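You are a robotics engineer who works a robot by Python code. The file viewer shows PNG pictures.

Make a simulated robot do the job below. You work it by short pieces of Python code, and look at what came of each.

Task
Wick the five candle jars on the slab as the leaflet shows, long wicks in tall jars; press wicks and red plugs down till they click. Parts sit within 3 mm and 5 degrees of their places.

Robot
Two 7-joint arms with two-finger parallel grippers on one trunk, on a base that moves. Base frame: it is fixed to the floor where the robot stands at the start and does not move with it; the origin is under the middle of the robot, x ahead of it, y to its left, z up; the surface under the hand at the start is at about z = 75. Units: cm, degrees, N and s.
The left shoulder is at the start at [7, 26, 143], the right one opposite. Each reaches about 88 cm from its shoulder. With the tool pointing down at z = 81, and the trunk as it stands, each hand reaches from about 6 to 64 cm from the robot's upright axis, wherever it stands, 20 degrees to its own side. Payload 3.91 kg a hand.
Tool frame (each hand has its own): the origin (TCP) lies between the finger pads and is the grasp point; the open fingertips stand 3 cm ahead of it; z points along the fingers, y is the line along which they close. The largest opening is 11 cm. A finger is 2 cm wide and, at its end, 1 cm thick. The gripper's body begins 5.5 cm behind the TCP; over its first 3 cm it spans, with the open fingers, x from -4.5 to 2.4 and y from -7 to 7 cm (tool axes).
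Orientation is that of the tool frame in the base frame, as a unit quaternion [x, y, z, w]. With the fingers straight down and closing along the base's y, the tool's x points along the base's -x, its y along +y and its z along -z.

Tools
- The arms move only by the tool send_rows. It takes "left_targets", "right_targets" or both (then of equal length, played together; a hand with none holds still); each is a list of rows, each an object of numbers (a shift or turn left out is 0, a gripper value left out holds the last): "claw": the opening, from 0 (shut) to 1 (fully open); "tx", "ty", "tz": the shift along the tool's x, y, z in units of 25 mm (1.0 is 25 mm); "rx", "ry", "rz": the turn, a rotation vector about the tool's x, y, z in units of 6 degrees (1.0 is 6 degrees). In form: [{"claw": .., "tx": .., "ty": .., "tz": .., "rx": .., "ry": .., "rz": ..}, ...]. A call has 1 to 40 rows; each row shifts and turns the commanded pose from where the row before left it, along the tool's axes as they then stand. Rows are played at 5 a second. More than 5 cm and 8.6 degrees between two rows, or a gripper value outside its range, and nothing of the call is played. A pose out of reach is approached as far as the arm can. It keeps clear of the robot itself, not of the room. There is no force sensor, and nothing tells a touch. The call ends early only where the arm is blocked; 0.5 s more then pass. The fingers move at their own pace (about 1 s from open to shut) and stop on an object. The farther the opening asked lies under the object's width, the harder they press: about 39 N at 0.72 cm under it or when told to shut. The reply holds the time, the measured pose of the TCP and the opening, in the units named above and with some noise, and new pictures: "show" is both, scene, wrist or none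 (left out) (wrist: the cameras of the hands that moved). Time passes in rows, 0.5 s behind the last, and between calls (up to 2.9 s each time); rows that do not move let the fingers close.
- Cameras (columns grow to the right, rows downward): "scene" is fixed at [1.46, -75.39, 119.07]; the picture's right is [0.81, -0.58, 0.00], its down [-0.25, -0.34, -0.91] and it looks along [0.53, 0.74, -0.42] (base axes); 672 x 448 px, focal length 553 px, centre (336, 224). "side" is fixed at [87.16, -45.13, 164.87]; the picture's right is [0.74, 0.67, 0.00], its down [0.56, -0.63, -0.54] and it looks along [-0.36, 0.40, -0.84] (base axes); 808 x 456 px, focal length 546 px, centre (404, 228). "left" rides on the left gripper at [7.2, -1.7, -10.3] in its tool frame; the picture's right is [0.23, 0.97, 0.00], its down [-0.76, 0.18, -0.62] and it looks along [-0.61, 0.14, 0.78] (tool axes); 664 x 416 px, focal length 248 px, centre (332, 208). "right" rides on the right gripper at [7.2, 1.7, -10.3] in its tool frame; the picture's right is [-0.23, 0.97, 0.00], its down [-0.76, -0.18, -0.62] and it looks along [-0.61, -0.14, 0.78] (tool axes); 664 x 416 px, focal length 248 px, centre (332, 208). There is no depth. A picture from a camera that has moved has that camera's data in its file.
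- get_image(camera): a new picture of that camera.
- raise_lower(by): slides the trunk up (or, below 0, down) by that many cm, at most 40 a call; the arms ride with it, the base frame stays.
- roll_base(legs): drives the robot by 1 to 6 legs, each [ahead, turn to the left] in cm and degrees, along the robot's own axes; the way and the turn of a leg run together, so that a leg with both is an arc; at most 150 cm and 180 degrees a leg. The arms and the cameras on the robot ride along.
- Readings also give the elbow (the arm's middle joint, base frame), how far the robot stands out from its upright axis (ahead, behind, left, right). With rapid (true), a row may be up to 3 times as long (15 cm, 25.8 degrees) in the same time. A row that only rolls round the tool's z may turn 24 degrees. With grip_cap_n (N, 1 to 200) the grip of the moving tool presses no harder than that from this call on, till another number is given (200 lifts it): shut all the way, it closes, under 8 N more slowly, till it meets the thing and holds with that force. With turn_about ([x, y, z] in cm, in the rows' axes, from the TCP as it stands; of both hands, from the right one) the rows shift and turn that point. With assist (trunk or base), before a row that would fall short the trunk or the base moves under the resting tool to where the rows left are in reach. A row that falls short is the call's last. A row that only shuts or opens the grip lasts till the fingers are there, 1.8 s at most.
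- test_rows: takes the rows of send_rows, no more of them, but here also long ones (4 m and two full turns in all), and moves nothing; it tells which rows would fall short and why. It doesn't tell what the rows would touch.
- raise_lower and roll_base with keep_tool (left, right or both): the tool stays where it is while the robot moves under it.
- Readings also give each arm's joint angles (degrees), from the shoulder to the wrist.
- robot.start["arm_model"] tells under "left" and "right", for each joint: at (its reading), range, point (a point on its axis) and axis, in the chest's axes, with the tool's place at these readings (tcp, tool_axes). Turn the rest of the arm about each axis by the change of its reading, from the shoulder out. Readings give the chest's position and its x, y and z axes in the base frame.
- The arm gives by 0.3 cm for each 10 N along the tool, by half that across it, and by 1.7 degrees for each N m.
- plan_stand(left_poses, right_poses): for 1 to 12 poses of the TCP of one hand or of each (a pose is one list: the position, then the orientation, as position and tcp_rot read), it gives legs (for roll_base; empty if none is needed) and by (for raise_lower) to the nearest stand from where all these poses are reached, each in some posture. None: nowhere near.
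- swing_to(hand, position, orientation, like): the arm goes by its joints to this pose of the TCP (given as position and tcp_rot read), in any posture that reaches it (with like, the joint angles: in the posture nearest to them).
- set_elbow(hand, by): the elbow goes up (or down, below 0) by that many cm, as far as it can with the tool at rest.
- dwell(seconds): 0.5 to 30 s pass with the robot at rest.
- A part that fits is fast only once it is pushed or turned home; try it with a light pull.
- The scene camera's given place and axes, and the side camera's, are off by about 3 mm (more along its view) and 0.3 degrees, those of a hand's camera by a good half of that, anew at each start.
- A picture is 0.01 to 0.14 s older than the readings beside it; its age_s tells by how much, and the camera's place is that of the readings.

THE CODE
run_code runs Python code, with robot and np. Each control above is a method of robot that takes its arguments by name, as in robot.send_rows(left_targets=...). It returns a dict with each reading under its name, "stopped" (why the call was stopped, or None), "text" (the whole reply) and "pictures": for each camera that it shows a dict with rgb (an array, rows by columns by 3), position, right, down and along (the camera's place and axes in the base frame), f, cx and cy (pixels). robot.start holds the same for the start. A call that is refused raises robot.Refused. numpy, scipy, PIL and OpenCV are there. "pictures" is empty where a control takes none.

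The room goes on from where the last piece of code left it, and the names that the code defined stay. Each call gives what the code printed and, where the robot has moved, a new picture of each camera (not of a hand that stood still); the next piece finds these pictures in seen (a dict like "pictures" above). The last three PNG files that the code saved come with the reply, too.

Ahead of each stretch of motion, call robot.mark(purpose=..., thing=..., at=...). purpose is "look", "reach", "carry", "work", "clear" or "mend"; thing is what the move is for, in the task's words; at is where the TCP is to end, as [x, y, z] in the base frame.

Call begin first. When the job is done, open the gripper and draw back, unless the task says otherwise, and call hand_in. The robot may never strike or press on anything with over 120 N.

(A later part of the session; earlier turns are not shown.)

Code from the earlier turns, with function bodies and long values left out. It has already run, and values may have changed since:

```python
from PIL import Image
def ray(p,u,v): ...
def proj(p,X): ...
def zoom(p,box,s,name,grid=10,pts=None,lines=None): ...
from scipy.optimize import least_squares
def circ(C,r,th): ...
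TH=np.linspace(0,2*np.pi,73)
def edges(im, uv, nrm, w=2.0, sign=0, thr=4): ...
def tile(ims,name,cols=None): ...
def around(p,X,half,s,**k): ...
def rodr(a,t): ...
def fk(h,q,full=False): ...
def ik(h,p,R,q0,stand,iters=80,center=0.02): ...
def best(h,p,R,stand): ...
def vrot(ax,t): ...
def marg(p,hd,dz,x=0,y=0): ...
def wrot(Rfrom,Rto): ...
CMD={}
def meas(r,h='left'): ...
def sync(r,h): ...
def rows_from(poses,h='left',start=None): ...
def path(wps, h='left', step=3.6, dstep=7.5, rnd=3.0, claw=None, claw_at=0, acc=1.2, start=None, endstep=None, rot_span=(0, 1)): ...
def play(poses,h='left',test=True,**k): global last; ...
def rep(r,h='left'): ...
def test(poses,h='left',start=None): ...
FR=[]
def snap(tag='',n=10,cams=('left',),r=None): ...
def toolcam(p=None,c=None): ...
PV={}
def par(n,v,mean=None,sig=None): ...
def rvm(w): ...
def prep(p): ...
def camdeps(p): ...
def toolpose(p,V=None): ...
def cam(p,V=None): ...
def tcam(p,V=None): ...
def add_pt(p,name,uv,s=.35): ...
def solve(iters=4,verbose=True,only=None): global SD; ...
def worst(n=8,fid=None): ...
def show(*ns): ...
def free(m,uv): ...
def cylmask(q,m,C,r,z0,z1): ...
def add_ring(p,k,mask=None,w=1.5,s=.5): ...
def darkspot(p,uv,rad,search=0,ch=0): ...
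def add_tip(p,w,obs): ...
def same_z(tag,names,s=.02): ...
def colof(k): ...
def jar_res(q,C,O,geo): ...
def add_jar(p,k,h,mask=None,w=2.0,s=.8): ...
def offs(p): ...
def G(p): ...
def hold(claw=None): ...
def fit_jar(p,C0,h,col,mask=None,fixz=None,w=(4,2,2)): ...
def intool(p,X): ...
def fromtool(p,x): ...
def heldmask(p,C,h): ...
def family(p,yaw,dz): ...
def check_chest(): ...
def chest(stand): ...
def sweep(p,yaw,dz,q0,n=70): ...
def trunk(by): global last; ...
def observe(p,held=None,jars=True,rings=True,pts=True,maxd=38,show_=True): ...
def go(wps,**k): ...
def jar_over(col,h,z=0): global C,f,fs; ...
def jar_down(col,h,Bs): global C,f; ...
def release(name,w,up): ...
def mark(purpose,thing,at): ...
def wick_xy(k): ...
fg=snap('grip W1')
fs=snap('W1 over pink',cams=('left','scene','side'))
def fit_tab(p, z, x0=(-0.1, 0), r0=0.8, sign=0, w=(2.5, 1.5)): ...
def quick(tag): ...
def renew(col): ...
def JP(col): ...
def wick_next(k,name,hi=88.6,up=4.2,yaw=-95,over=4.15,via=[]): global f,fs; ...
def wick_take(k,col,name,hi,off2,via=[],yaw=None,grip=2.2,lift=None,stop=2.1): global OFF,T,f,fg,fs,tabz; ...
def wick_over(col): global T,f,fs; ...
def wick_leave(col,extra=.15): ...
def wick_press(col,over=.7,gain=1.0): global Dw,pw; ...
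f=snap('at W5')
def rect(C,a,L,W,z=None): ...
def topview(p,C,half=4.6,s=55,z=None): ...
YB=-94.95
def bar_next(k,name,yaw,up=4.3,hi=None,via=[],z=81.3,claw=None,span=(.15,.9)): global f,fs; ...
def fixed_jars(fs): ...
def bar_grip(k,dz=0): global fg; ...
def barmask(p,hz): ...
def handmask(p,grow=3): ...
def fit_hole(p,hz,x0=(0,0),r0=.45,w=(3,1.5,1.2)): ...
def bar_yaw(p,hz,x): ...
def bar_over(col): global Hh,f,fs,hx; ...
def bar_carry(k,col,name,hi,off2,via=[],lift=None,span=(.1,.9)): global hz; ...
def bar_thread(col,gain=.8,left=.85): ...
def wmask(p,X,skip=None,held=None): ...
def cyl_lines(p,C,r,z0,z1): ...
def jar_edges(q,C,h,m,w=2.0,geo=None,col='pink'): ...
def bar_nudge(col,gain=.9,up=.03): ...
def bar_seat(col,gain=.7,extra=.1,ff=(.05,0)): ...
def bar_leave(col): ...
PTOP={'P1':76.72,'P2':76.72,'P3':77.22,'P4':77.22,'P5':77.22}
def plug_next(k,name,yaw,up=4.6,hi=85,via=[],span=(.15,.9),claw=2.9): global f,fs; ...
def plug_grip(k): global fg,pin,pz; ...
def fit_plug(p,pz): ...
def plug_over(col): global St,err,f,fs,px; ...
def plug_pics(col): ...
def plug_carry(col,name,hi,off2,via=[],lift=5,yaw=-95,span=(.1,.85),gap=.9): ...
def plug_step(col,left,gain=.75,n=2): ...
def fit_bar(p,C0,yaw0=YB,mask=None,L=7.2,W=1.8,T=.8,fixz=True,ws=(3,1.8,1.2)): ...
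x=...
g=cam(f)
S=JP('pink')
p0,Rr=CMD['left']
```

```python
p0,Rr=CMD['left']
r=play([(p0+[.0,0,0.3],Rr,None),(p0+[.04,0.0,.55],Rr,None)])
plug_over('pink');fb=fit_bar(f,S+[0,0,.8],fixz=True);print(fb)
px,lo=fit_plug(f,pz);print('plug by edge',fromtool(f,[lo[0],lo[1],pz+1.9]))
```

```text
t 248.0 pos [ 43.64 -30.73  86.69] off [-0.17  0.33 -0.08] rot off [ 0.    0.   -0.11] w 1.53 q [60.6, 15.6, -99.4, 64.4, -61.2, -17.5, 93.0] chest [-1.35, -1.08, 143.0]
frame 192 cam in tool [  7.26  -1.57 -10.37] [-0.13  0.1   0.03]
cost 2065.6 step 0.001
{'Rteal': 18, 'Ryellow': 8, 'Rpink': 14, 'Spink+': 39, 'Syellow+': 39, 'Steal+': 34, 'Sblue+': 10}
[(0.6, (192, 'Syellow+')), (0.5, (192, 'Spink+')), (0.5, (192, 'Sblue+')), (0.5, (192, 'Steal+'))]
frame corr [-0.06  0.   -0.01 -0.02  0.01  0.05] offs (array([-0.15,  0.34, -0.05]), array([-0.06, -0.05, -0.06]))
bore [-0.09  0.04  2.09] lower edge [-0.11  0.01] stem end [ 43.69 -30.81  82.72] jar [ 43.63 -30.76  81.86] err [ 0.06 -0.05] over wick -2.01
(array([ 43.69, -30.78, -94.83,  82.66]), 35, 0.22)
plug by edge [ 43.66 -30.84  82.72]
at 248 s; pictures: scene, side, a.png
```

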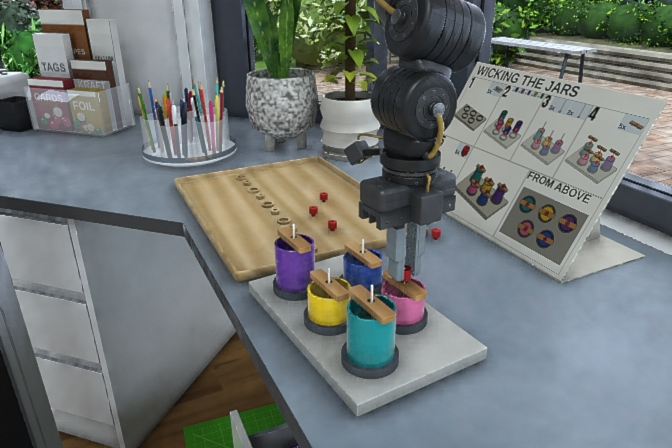

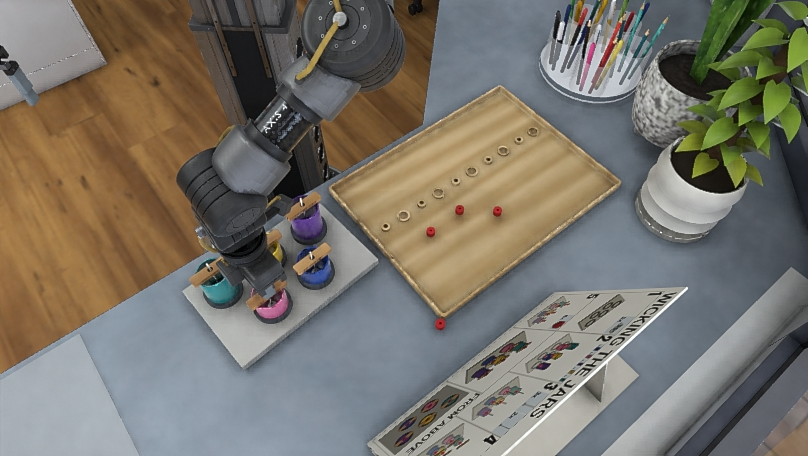

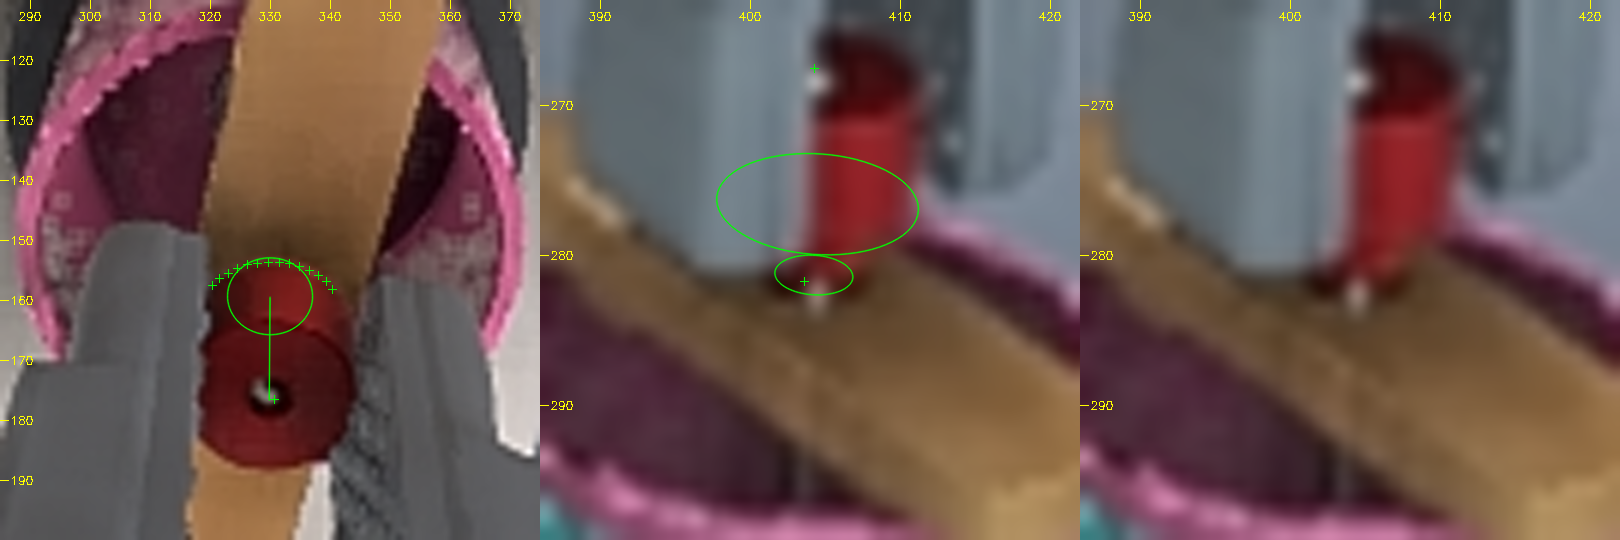

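```python
p0,Rr=CMD['left']
r=play([(p0+[.01,.02,-0.25],Rr,None),(p0+[.01,0.03,-.5],Rr,None),(p0+[.01,0.03,-.7],Rr,None)])
plug_over('pink');fb=fit_bar(f,S+[0,0,.8],fixz=True);print(fb)
px,lo=fit_plug(f,pz);print('plug by edge',fromtool(f,[lo[0],lo[1],pz+1.9]))
```

```text
t 248.8 pos [ 43.82 -30.8   86.07] off [ 0.    0.23 -0.  ] rot off [ 0.08  0.08 -0.11] w 1.53 q [60.0, 15.1, -99.7, 62.6, -60.3, -17.0, 91.9] chest [-1.36, -1.09, 143.01]
frame 195 cam in tool [  7.28  -1.82 -10.36] [-0.12  0.06 -0.15]
cost 2098.4 step 0.0
{'Rteal': 17, 'Ryellow': 8, 'Rpink': 14, 'Spink+': 37, 'Syellow+': 39, 'Steal+': 25, 'Sblue+': 10}
[(0.6, (195, 'Syellow+')), (0.6, (195, 'Spink+')), (0.5, (195, 'Steal+')), (0.5, (195, 'Sblue+'))]
frame corr [-0.02 -0.   -0.06 -0.03  0.01  0.02] offs (array([-0.07,  0.25, -0.03]), array([ 0.01,  0.11, -0.03]))
bore [-0.04  0.11  2.09] lower edge [-0.12  0.01] stem end [ 43.85 -30.82  82.04] jar [ 43.63 -30.76  81.86] err [ 0.22 -0.06] over wick -2.69
(array([ 43.7 , -30.78, -94.66,  82.66]), 33, 0.17)
plug by edge [ 43.73 -30.9   82.04]
at 249 s; pictures: scene, left, side, a.png
```

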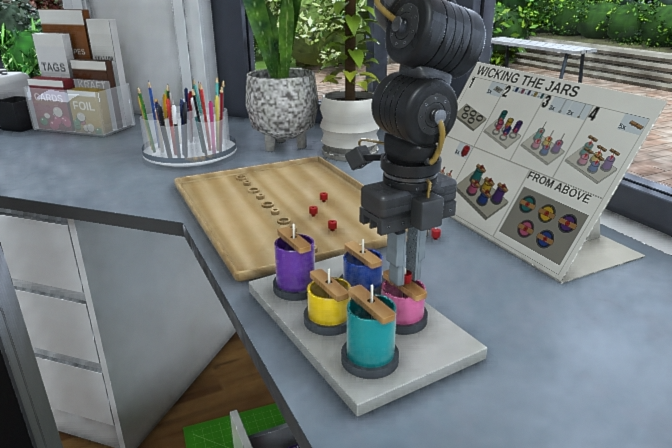

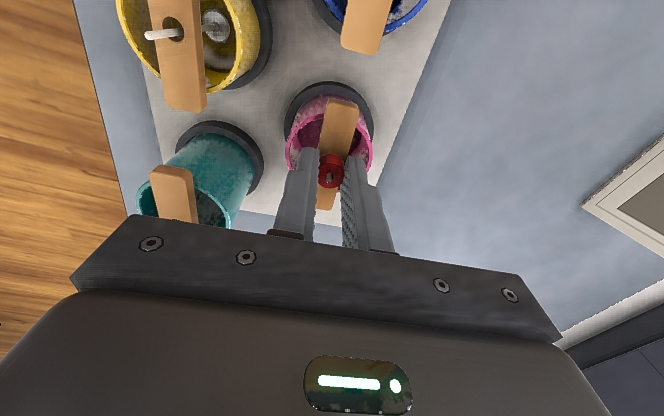

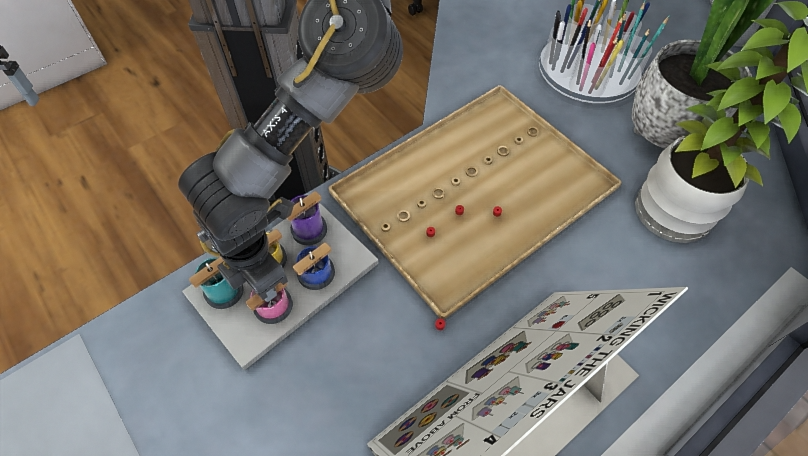

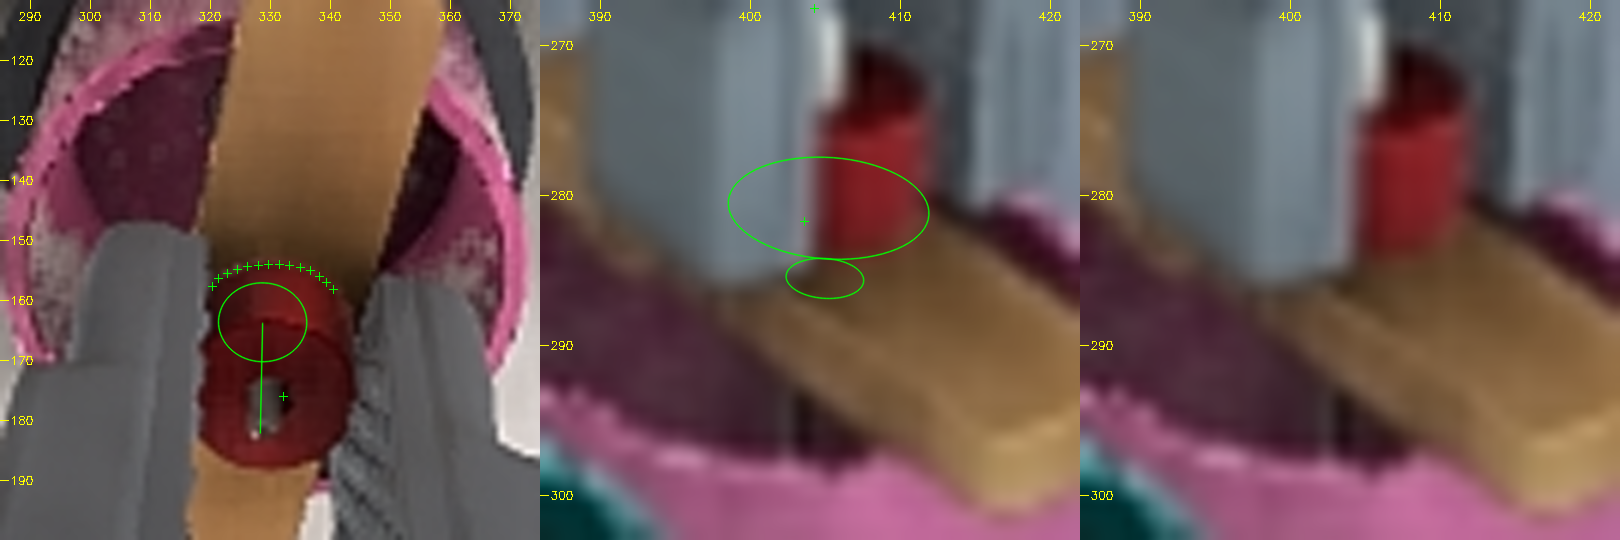

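```python
p0,Rr=CMD['left']
r=play([(p0+[-.02,.02,-0.25],Rr,None),(p0+[-.04,0.04,-.5],Rr,None),(p0+[-.04,0.04,-.72],Rr,None),(p0+[-.04,0.04,-.72],Rr,None)])
plug_over('pink');fb=fit_bar(f,S+[0,0,.8],fixz=True);print(fb)
px,lo=fit_plug(f,pz);print('plug by edge',fromtool(f,[lo[0],lo[1],pz+1.9]))
```

```text
t 249.7 pos [ 43.69 -30.76  85.95] off [-0.09  0.23  0.6 ] rot off [-0.08 -0.08  0.06] w 1.53 q [59.8, 14.8, -99.7, 61.9, -60.0, -17.0, 91.4] chest [-1.48, -0.86, 143.05]
frame 198 cam in tool [  7.42  -1.71 -10.18] [-0.05 -0.04  0.06]
cost 2128.3 step 0.0
{'Rteal': 17, 'Ryellow': 8, 'Rpink': 13, 'Spink+': 35, 'Syellow+': 38, 'Steal+': 26, 'Sblue+': 10}
[(0.6, (198, 'Steal+')), (0.6, (198, 'Syellow+')), (0.5, (198, 'Sblue+')), (0.5, (198, 'Spink+'))]
frame corr [ 0.02 -0.08  0.03 -0.05  0.01  0.01] offs (array([-0.07,  0.25,  0.57]), array([-0.14, -0.07,  0.01]))
bore [-0.01  0.13  2.09] lower edge [-0.13  0.01] stem end [ 43.84 -30.77  81.93] jar [ 43.63 -30.76  81.86] err [ 0.21 -0.01] over wick -2.81
(array([ 43.7 , -30.79, -94.81,  82.66]), 30, 0.16)
plug by edge [ 43.71 -30.88  81.93]
at 250 s; pictures: scene, side, a.png
```

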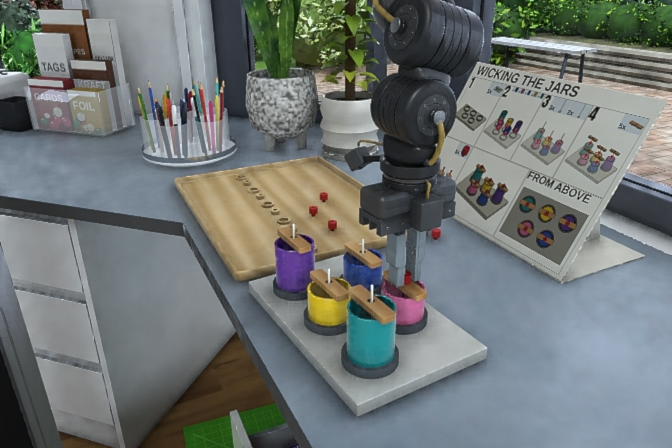

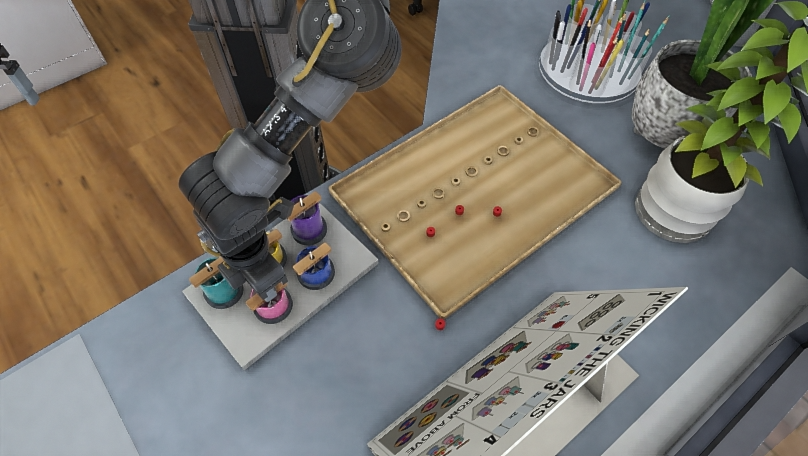

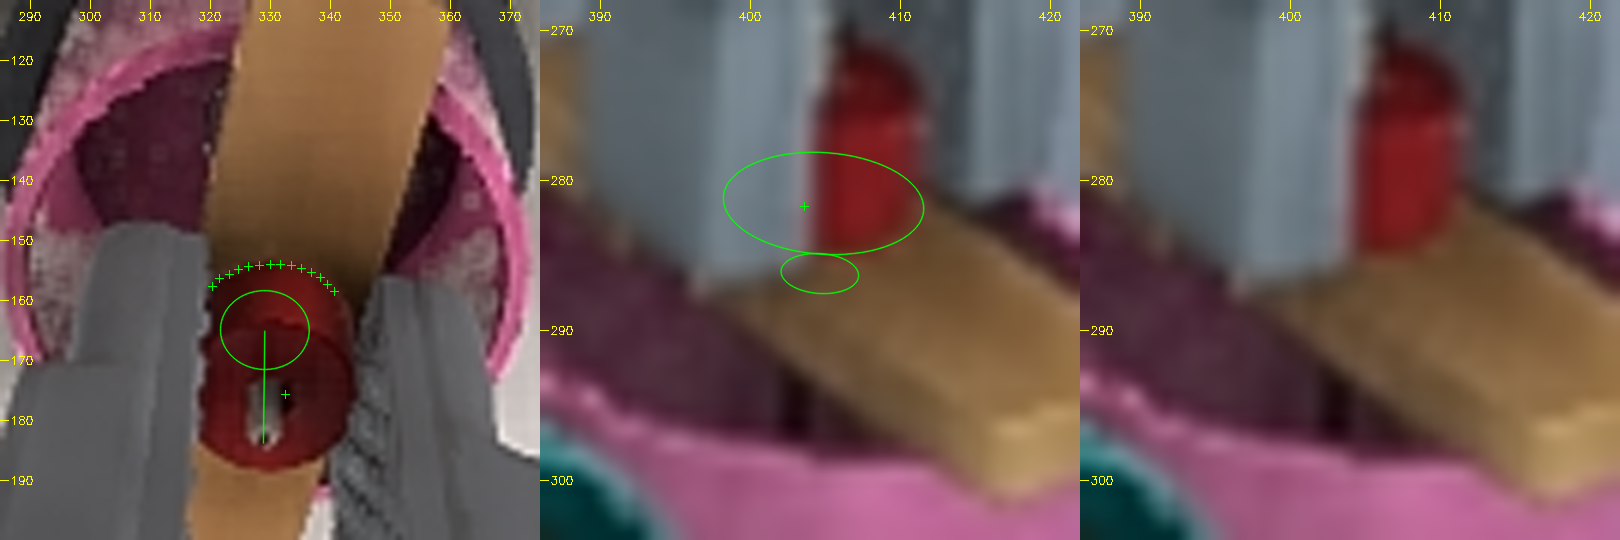

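```python
fs0=fs;f0=f
p0,Rr=CMD['left']
r=play([(p0+[0,0,0.5],Rr,None),(p0+[0,0,.85],Rr,None),(p0+[0,0,1.1],Rr,None)])
fs=snap('pull plug pink',cams=('left','scene','side'));f=fs['left']
def cmp_pull(fs0,fs,col):
    S=JP(col)
    a=[zoom(x['left'],(275,75,385,220),4,None) for x in(fs0,fs)]
    b=[around(cam(x['scene']),S+[0,0,-1.5],36,8) for x in(fs0,fs)]
    tile(a,'a.png');tile(b,'b.png')
cmp_pull(fs0,fs,'pink')
```

```text
t 250.8 pos [ 43.75 -30.66  86.26] off [-0.03  0.33 -0.19] rot off [0.08 0.08 0.06] w 1.52 q [60.1, 15.3, -99.3, 63.1, -60.7, -17.4, 92.1] chest [-1.37, -1.23, 143.06]
frame 201 cam in tool [  7.28  -1.63 -10.31] [-0.04  0.05  0.07]
at 251 s; pictures: scene, left, side, a.png, b.png
```

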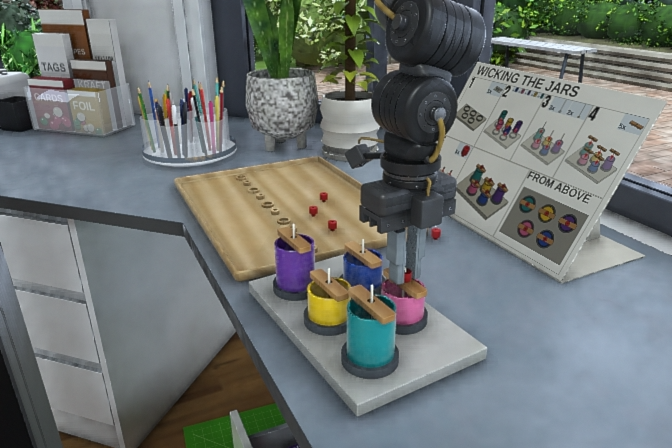

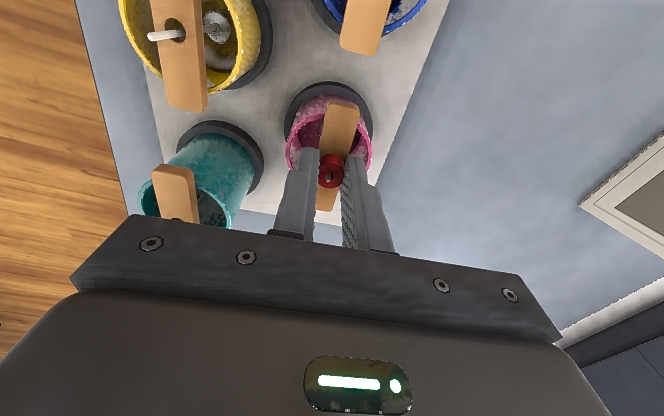

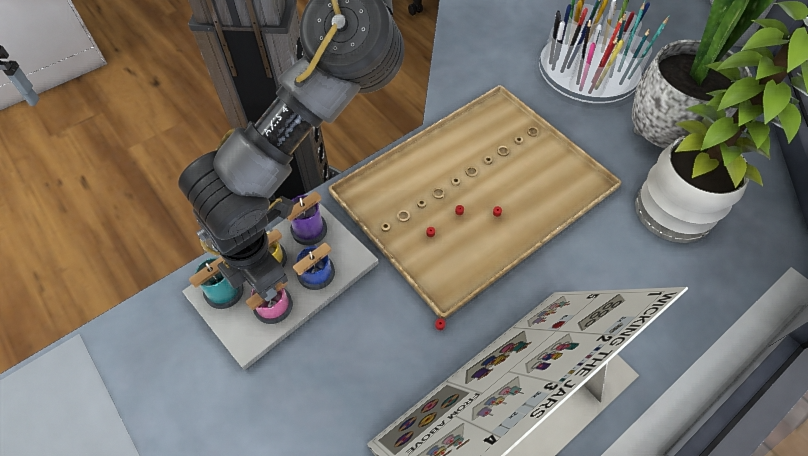

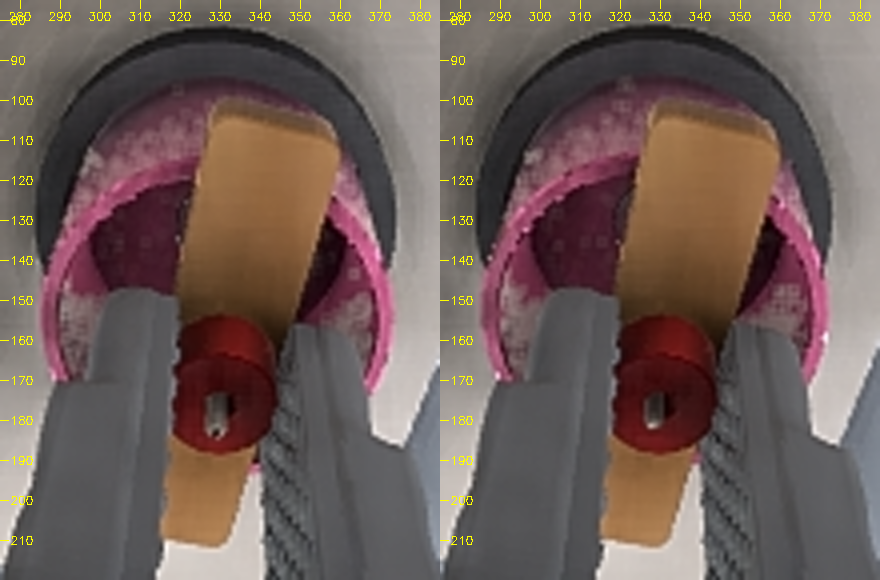

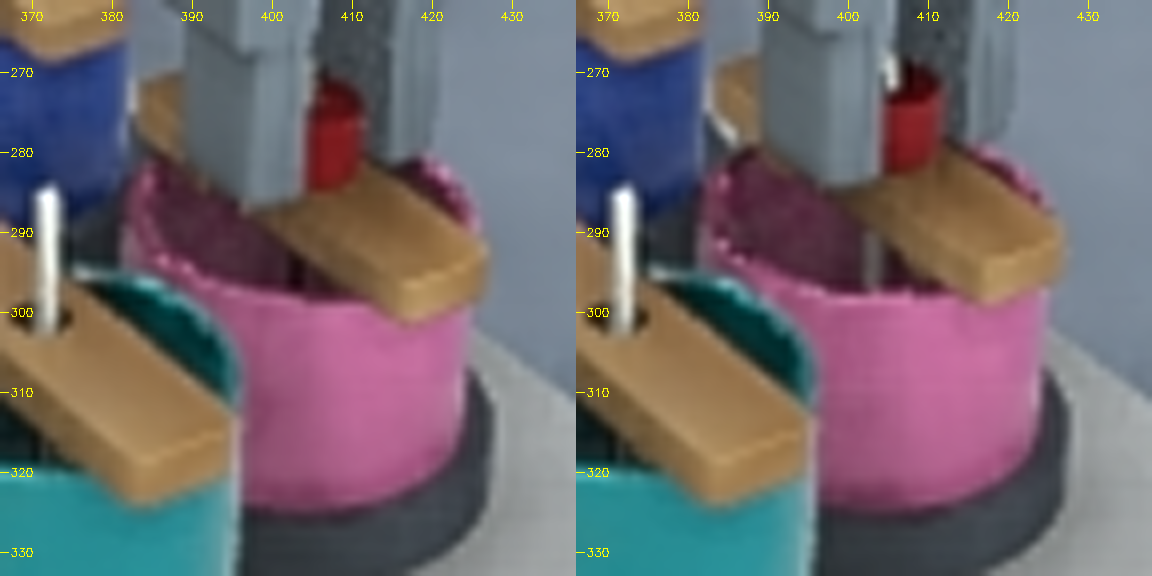

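```python
p0,Rr=CMD['left']
r=play([(p0+[-.06,-.03,-0.2],Rr,None),(p0+[-.08,-.04,-.42],Rr,None)])
fs=snap('set pink',cams=('left','scene','side'));f=fs['left'];prep(f)
q=tcam(f);m=np.zeros(f['rgb'].shape[:2],np.uint8);f['extra']=cylmask(q,m,[0,0],1.05,pz,pz+1.3)
observe(f);print(fit_bar(f,JP('pink')+[0,0,.8],fixz=True),JP('pink'))
g=cam(fs['scene'])
for uv in [(445,215),(562,280),(478,62),(640,100)]:
    o,d=ray(g,*uv);print(uv,o+d*(74.8-o[2])/d[2])
print(PV['P2'],PTOP)
```

```text
t 251.5 pos [ 43.63 -30.84  86.03] off [-0.07  0.19 -0.  ] rot off [ 0.    0.   -0.11] w 1.52 q [59.8, 15.0, -99.4, 62.5, -60.3, -17.3, 91.7] chest [-1.4, -1.24, 143.07]
frame 204 cam in tool [  7.36  -1.66 -10.18] [-0.1   0.02 -0.02]
cost 2159.5 step 0.001
{'Rteal': 17, 'Ryellow': 8, 'Rpink': 14, 'Spink+': 38, 'Syellow+': 39, 'Steal+': 26, 'Sblue+': 10}
[(0.6, (204, 'Syellow+')), (0.5, (204, 'Spink+')), (0.5, (204, 'Steal+')), (0.4, (204, 'Sblue+'))]
frame corr [ 0.02  0.   -0.04 -0.02  0.    0.06] offs (array([-0.02,  0.25, -0.1 ]), array([-0.06, -0.  , -0.05]))
(array([ 43.67, -30.82, -94.85,  82.66]), 31, 0.19) [ 43.63 -30.76  81.86]
(445, 215) [76.57 -6.89 74.8 ]
(562, 280) [ 72.91 -35.38  74.8 ]
(478, 62) [231.82 120.25  74.8 ]
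(640, 100) [208.26  23.58  74.8 ]
[ 67.37 -13.46  76.68] {'P1': 76.72, 'P2': 76.72, 'P3': 77.22, 'P4': 77.22, 'P5': 77.22}
at 251 s; pictures: scene, side
```

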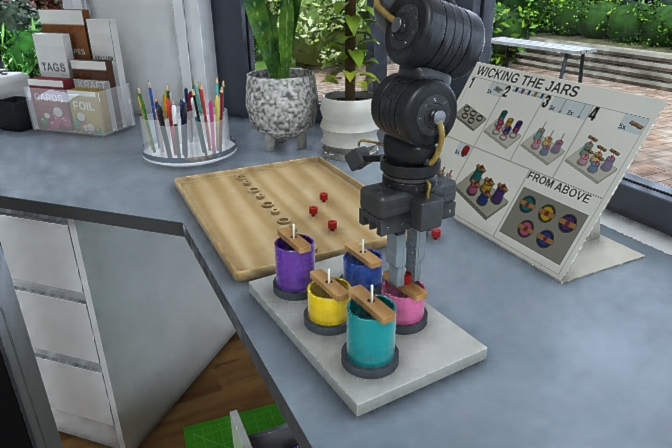

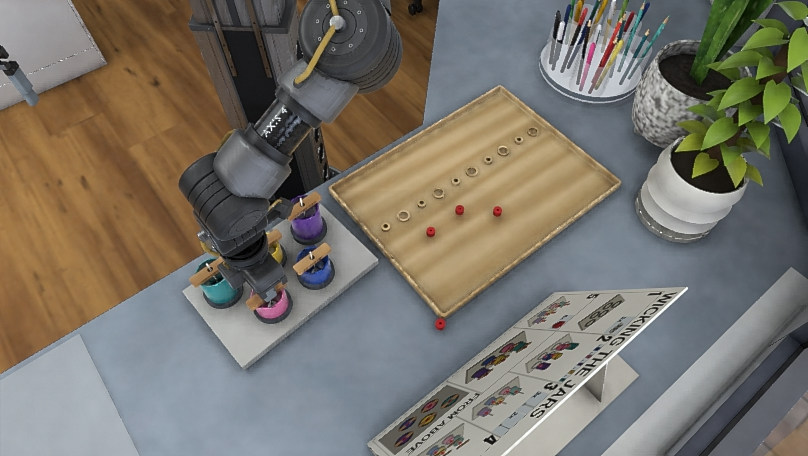

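```python
r=release('red plug on the pink jar',2.35,4.6)
OFF=np.array([-.05,.2,-.15])
plug_next('P2','red plug for the teal jar',-55,up=4.4,hi=86)
print(offs(f))
```

```text
t 252.2 pos [ 43.57 -30.74  85.88] off [-0.13  0.29 -0.15] rot off [-0.08  0.08 -0.11] w 2.31 q [59.7, 15.0, -99.4, 62.6, -60.2, -17.5, 91.8] chest [-1.4, -1.24, 143.06]
t 256.4 pos [ 67.41 -13.48  80.99] off [-0.01  0.18  0.12] rot off [-0.21 -0.15 -0.28] w 2.92 q [52.8, 28.1, -97.3, 26.7, -48.9, 6.6, 89.4] chest [-1.31, -1.05, 143.16]
frame 207 cam in tool [  7.29  -1.73 -10.06] [-0.19  0.01  0.05]
cost 2159.6 step 0.0
{'P2': 1}
[(0.3, (207, 'P2'))]
frame corr [ 0.03  0.01  0.01  0.   -0.01 -0.  ] offs (array([-0.01,  0.2 ,  0.02]), array([-0.24, -0.23, -0.32]))
plug in tool [ 0.05 -0.05  4.2 ]
(array([-0.01,  0.2 ,  0.02]), array([-0.24, -0.23, -0.32]))
at 256 s; pictures: scene, left, side, a.png
```

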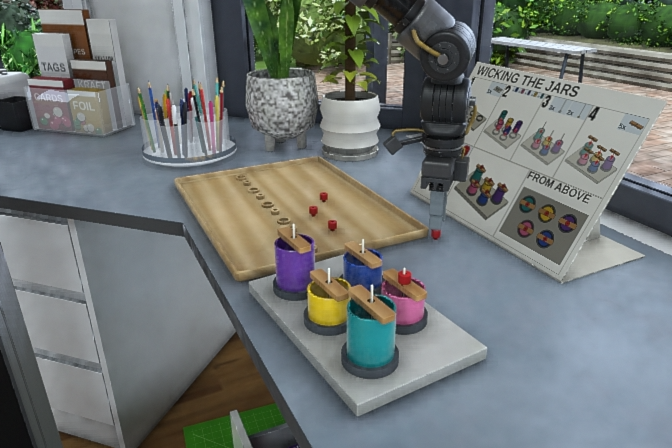

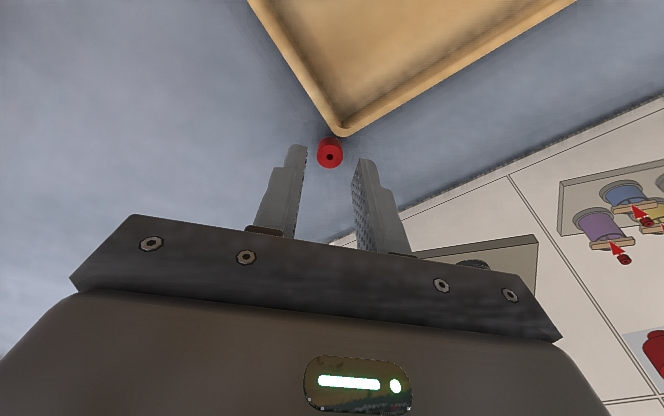

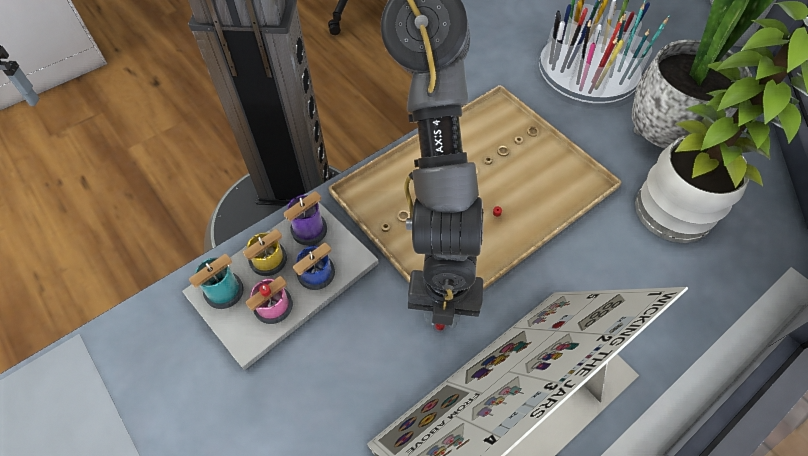

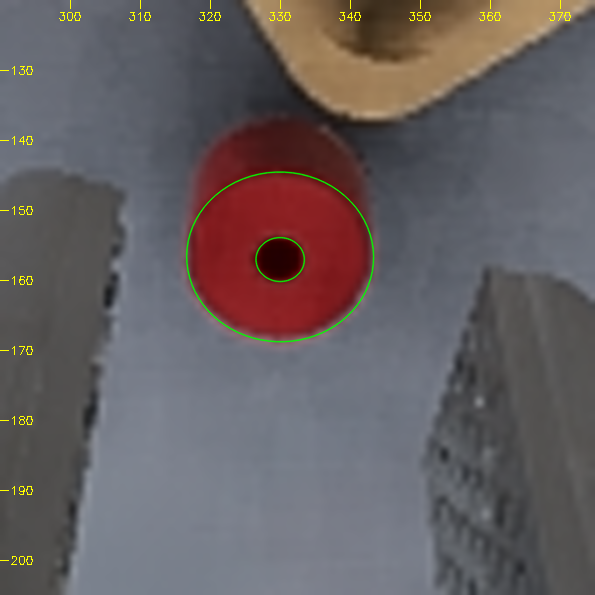

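```python
OFF=np.array([-.01,.2,-.03])
plug_grip('P2')
g=cam(fg);zoom(g,(290,120,375,205),7,'a.png',lines=[proj(g,circ(PV['P2'],r_,TH)) for r_ in(.22,.85)])
```

```text
t 257.9 pos [ 67.32 -13.55  78.82] off [-0.06  0.11 -0.01] rot off [-0.17 -0.82 -0.18] w 2.92 q [51.1, 20.1, -114.5, 12.8, -41.2, 22.0, 97.7] chest [-1.32, -1.04, 143.15]
frame 210 cam in tool [  7.25  -1.66 -10.29] [-0.05  0.1  -0.03]
plug in tool [0.04 0.01 2.13]
t 258.7 pos [ 67.36 -13.56  78.82] off [-0.02  0.1  -0.01] rot off [-0.57 -0.61 -0.18] w 1.47 q [51.1, 20.3, -114.3, 12.9, -40.9, 22.4, 97.6] chest [-1.31, -1.03, 143.15]
frame 211 cam in tool [  7.19  -1.62 -10.19] [-0.21 -0.01  0.13]
plug in tool [0.13 0.01 2.08] (array([ 0.13, -0.01,  2.08]), array([0.11, 0.  ]))
at 259 s; pictures: scene, left, side, a.png
```

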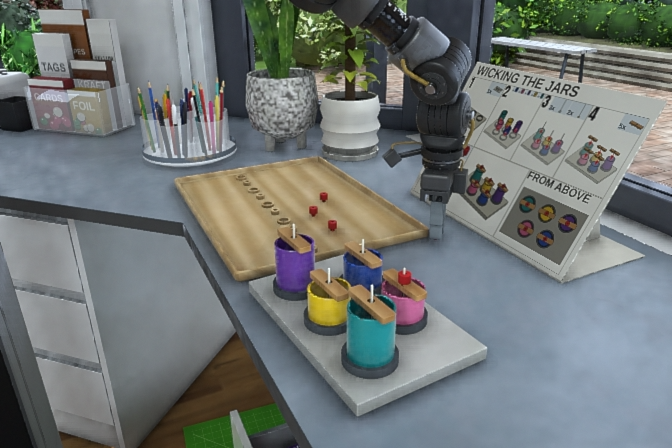

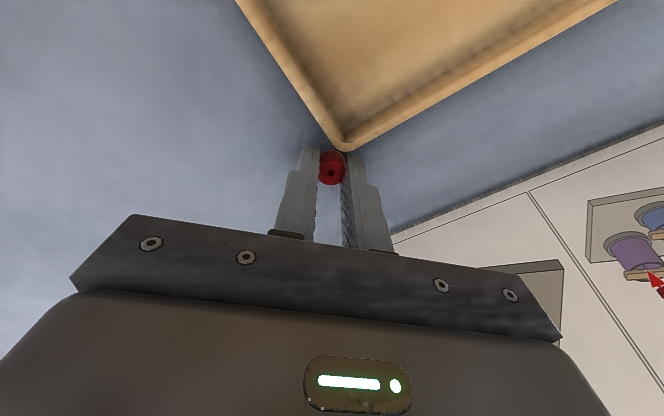

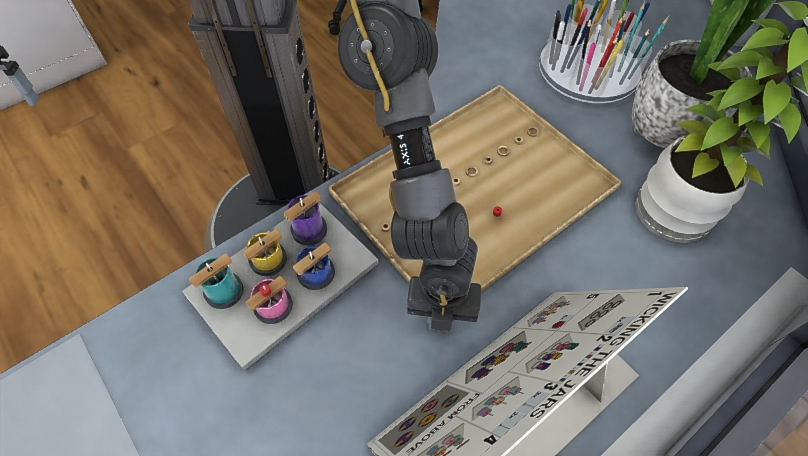

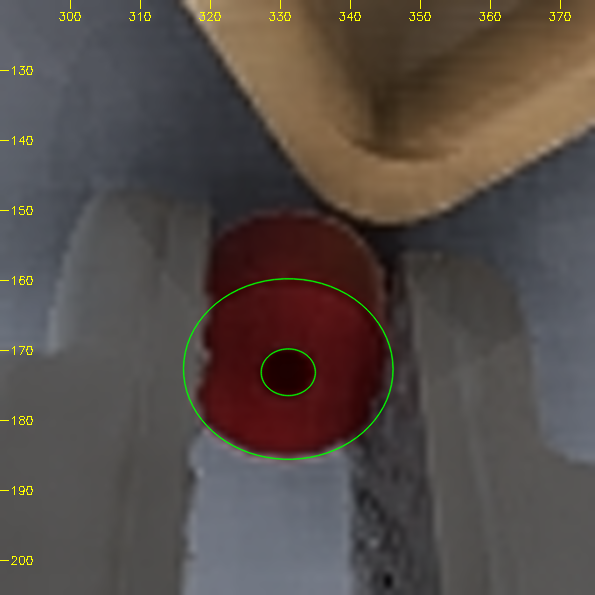

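```python
plug_carry('teal','red plug for the teal jar',93.0,np.array([-.05,.33,-.15]),via=[(56,-21,91.5)],lift=5.5,gap=.8)
```

```text
t 263.2 pos [ 35.08 -34.89  92.  ] off [ 0.03  0.23 -0.13] rot off [-0.08 -0.08 -0.11] w 1.47 q [63.2, 7.5, -95.4, 70.7, -71.7, -21.9, 107.3] chest [-1.32, -1.06, 143.21]
frame 212 cam in tool [  7.33  -1.62 -10.31] [0.02 0.07 0.1 ]
cost 2182.6 step 0.0
{'Rteal': 13, 'Rpink': 15, 'Spink+': 54, 'Syellow+': 10, 'Steal+': 43}
[(0.6, (212, 'Steal+')), (0.4, (212, 'Syellow+')), (0.4, (212, 'Spink+')), (0.3, (212, 'Rteal'))]
frame corr [-0.02  0.04  0.01  0.03 -0.07 -0.03] offs (array([ 0.05,  0.33, -0.11]), array([-0.01, -0.21, -0.18]))
bore [ 0.13 -0.01  2.08] lower edge [0.12 0.05] stem end [ 35.12 -34.66  88.03] jar [ 35.01 -34.79  84.32] err [0.11 0.13] over wick 0.84
at 263 s; pictures: scene, left, side, a.png
```

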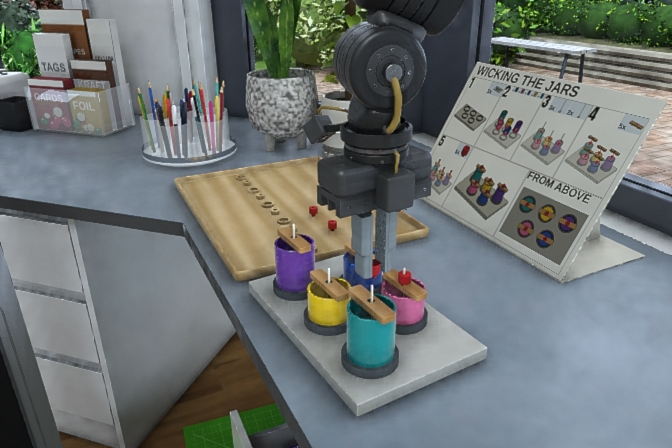

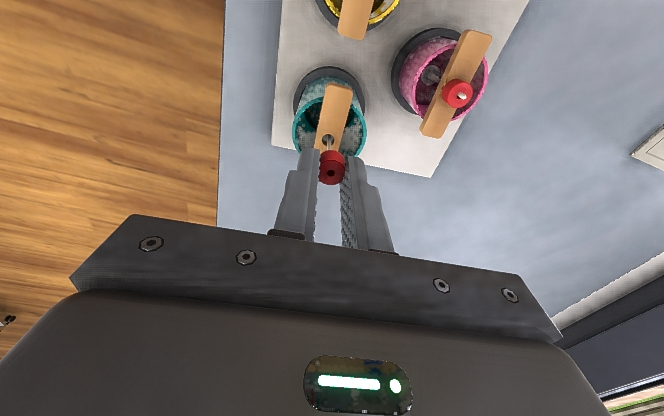

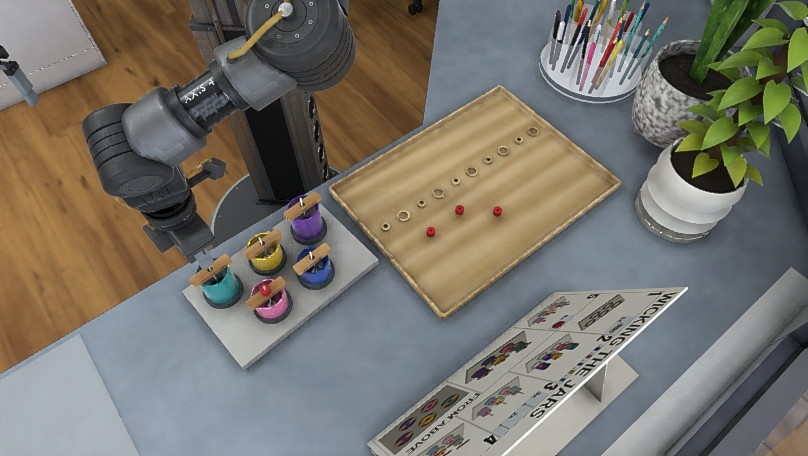

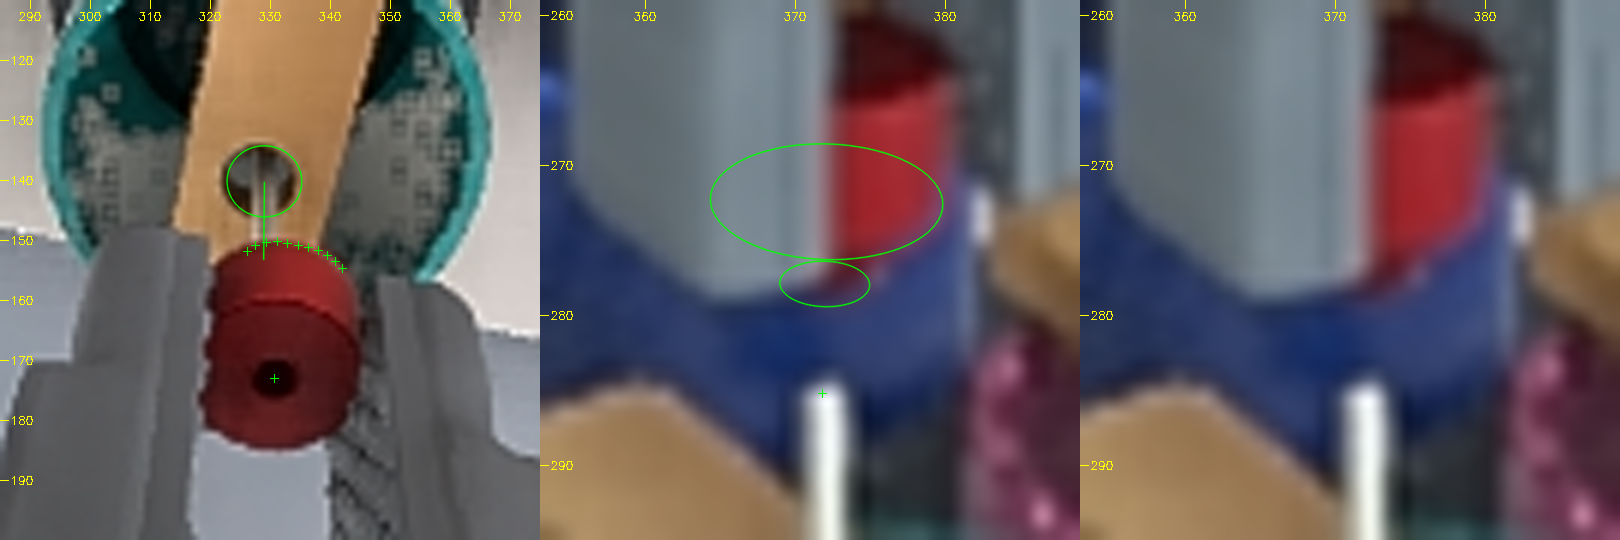

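```python
print(fit_bar(f,JP('teal')+[0,0,.8],fixz=True))
plug_step('teal',.22,gain=.75,n=2)
print(fit_bar(f,JP('teal')+[0,0,.8],fixz=True))
```

```text
(array([ 34.93, -34.96, -95.37,  85.12]), 35, 0.09)
t 264.0 pos [ 34.9  -34.97  91.34] off [-0.07  0.25 -0.17] rot off [-0.01 -0.16 -0.11] w 1.47 q [63.3, 6.8, -97.2, 69.7, -70.1, -20.9, 107.2] chest [-1.33, -1.06, 143.19]
frame 215 cam in tool [  7.23  -1.74 -10.35] [0.04 0.05 0.09]
cost 2208.6 step 0.0
{'Rteal': 14, 'Rpink': 15, 'Spink+': 54, 'Syellow+': 11, 'Steal+': 41}
[(0.6, (215, 'Steal+')), (0.4, (215, 'Syellow+')), (0.4, (215, 'Spink+')), (0.2, (215, 'Rpink'))]
frame corr [-0.    0.03 -0.    0.03 -0.06 -0.03] offs (array([-0.1 ,  0.3 , -0.15]), array([ 0.07, -0.26, -0.17]))
bore [ 0.13 -0.01  2.08] lower edge [ 0.13 -0.  ] stem end [ 34.9  -34.79  87.38] jar [ 35.01 -34.79  84.32] err [-0.11  0.  ] over wick 0.18
(array([ 34.93, -34.96, -95.3 ,  85.12]), 34, 0.06)
at 264 s; pictures: scene, left, side, a.png
```

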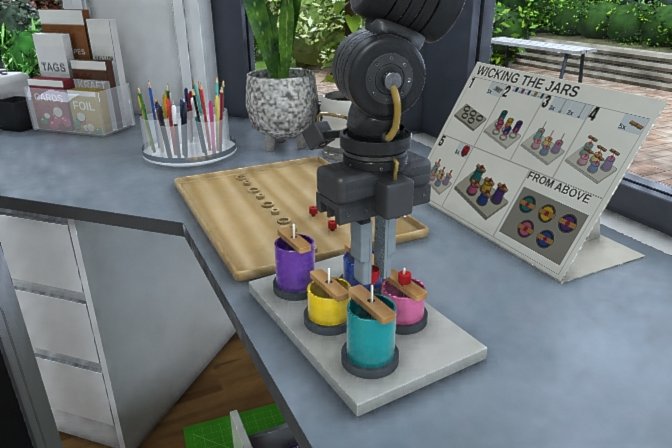

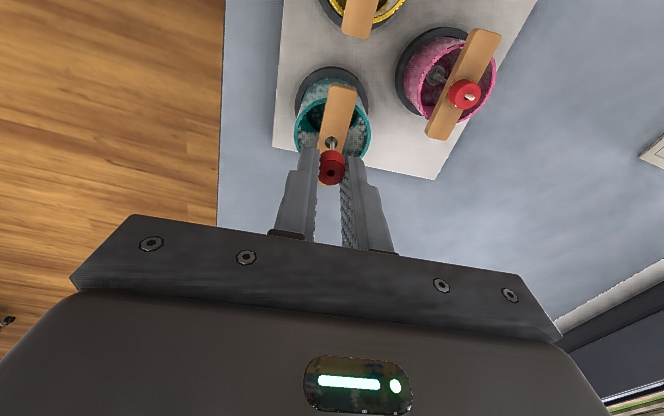

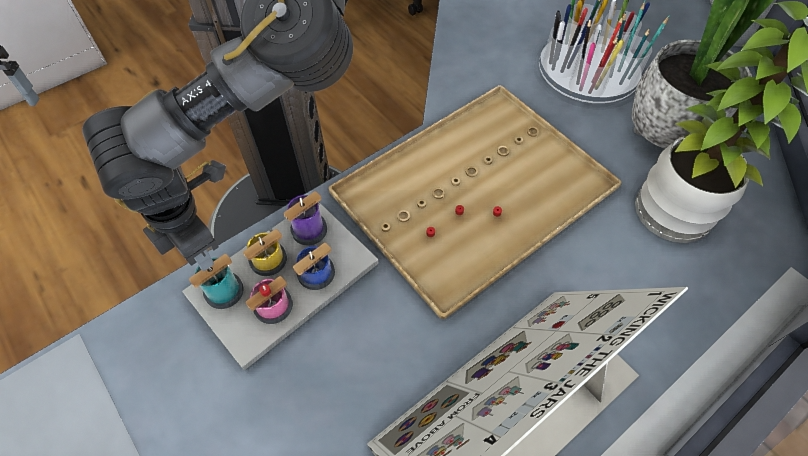

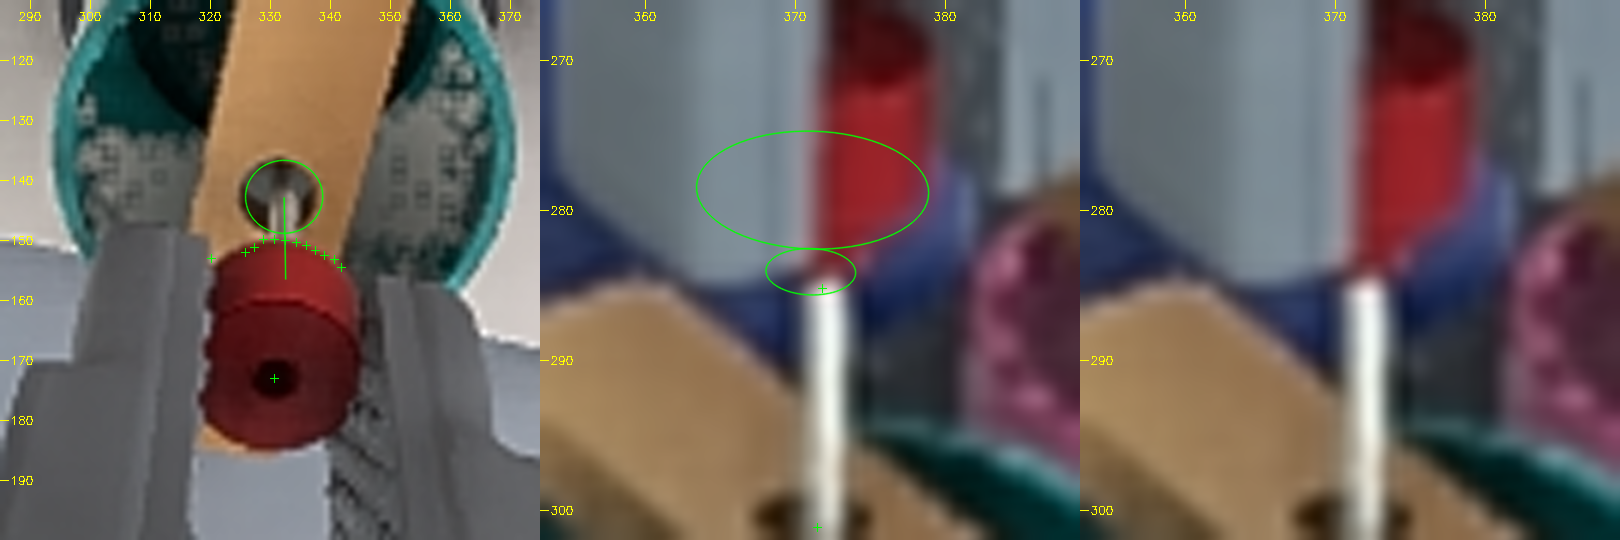

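```python
plug_step('teal',.08,gain=.7,n=1)
```

```text
t 264.4 pos [ 34.94 -34.97  91.21] off [-0.11  0.26 -0.2 ] rot off [-0.01 -0.16  0.06] w 1.47 q [63.3, 6.7, -97.2, 69.3, -70.0, -20.8, 106.9] chest [-1.34, -1.08, 143.19]
frame 218 cam in tool [  7.23  -1.68 -10.31] [ 0.1  -0.04  0.16]
cost 2230.1 step 0.0
{'Rteal': 14, 'Rpink': 15, 'Spink+': 54, 'Syellow+': 9, 'Steal+': 44}
[(0.5, (218, 'Syellow+')), (0.5, (218, 'Steal+')), (0.4, (218, 'Spink+')), (0.3, (218, 'Rpink'))]
frame corr [ 0.03 -0.01  0.05  0.02 -0.08 -0.04] offs (array([-0.08,  0.25, -0.15]), array([ 0.08, -0.27, -0.08]))
bore [ 0.13 -0.02  2.08] lower edge [0.12 0.04] stem end [ 34.99 -34.83  87.28] jar [ 35.01 -34.79  84.32] err [-0.02 -0.04] over wick 0.08
at 264 s; pictures: scene, side, a.png
```

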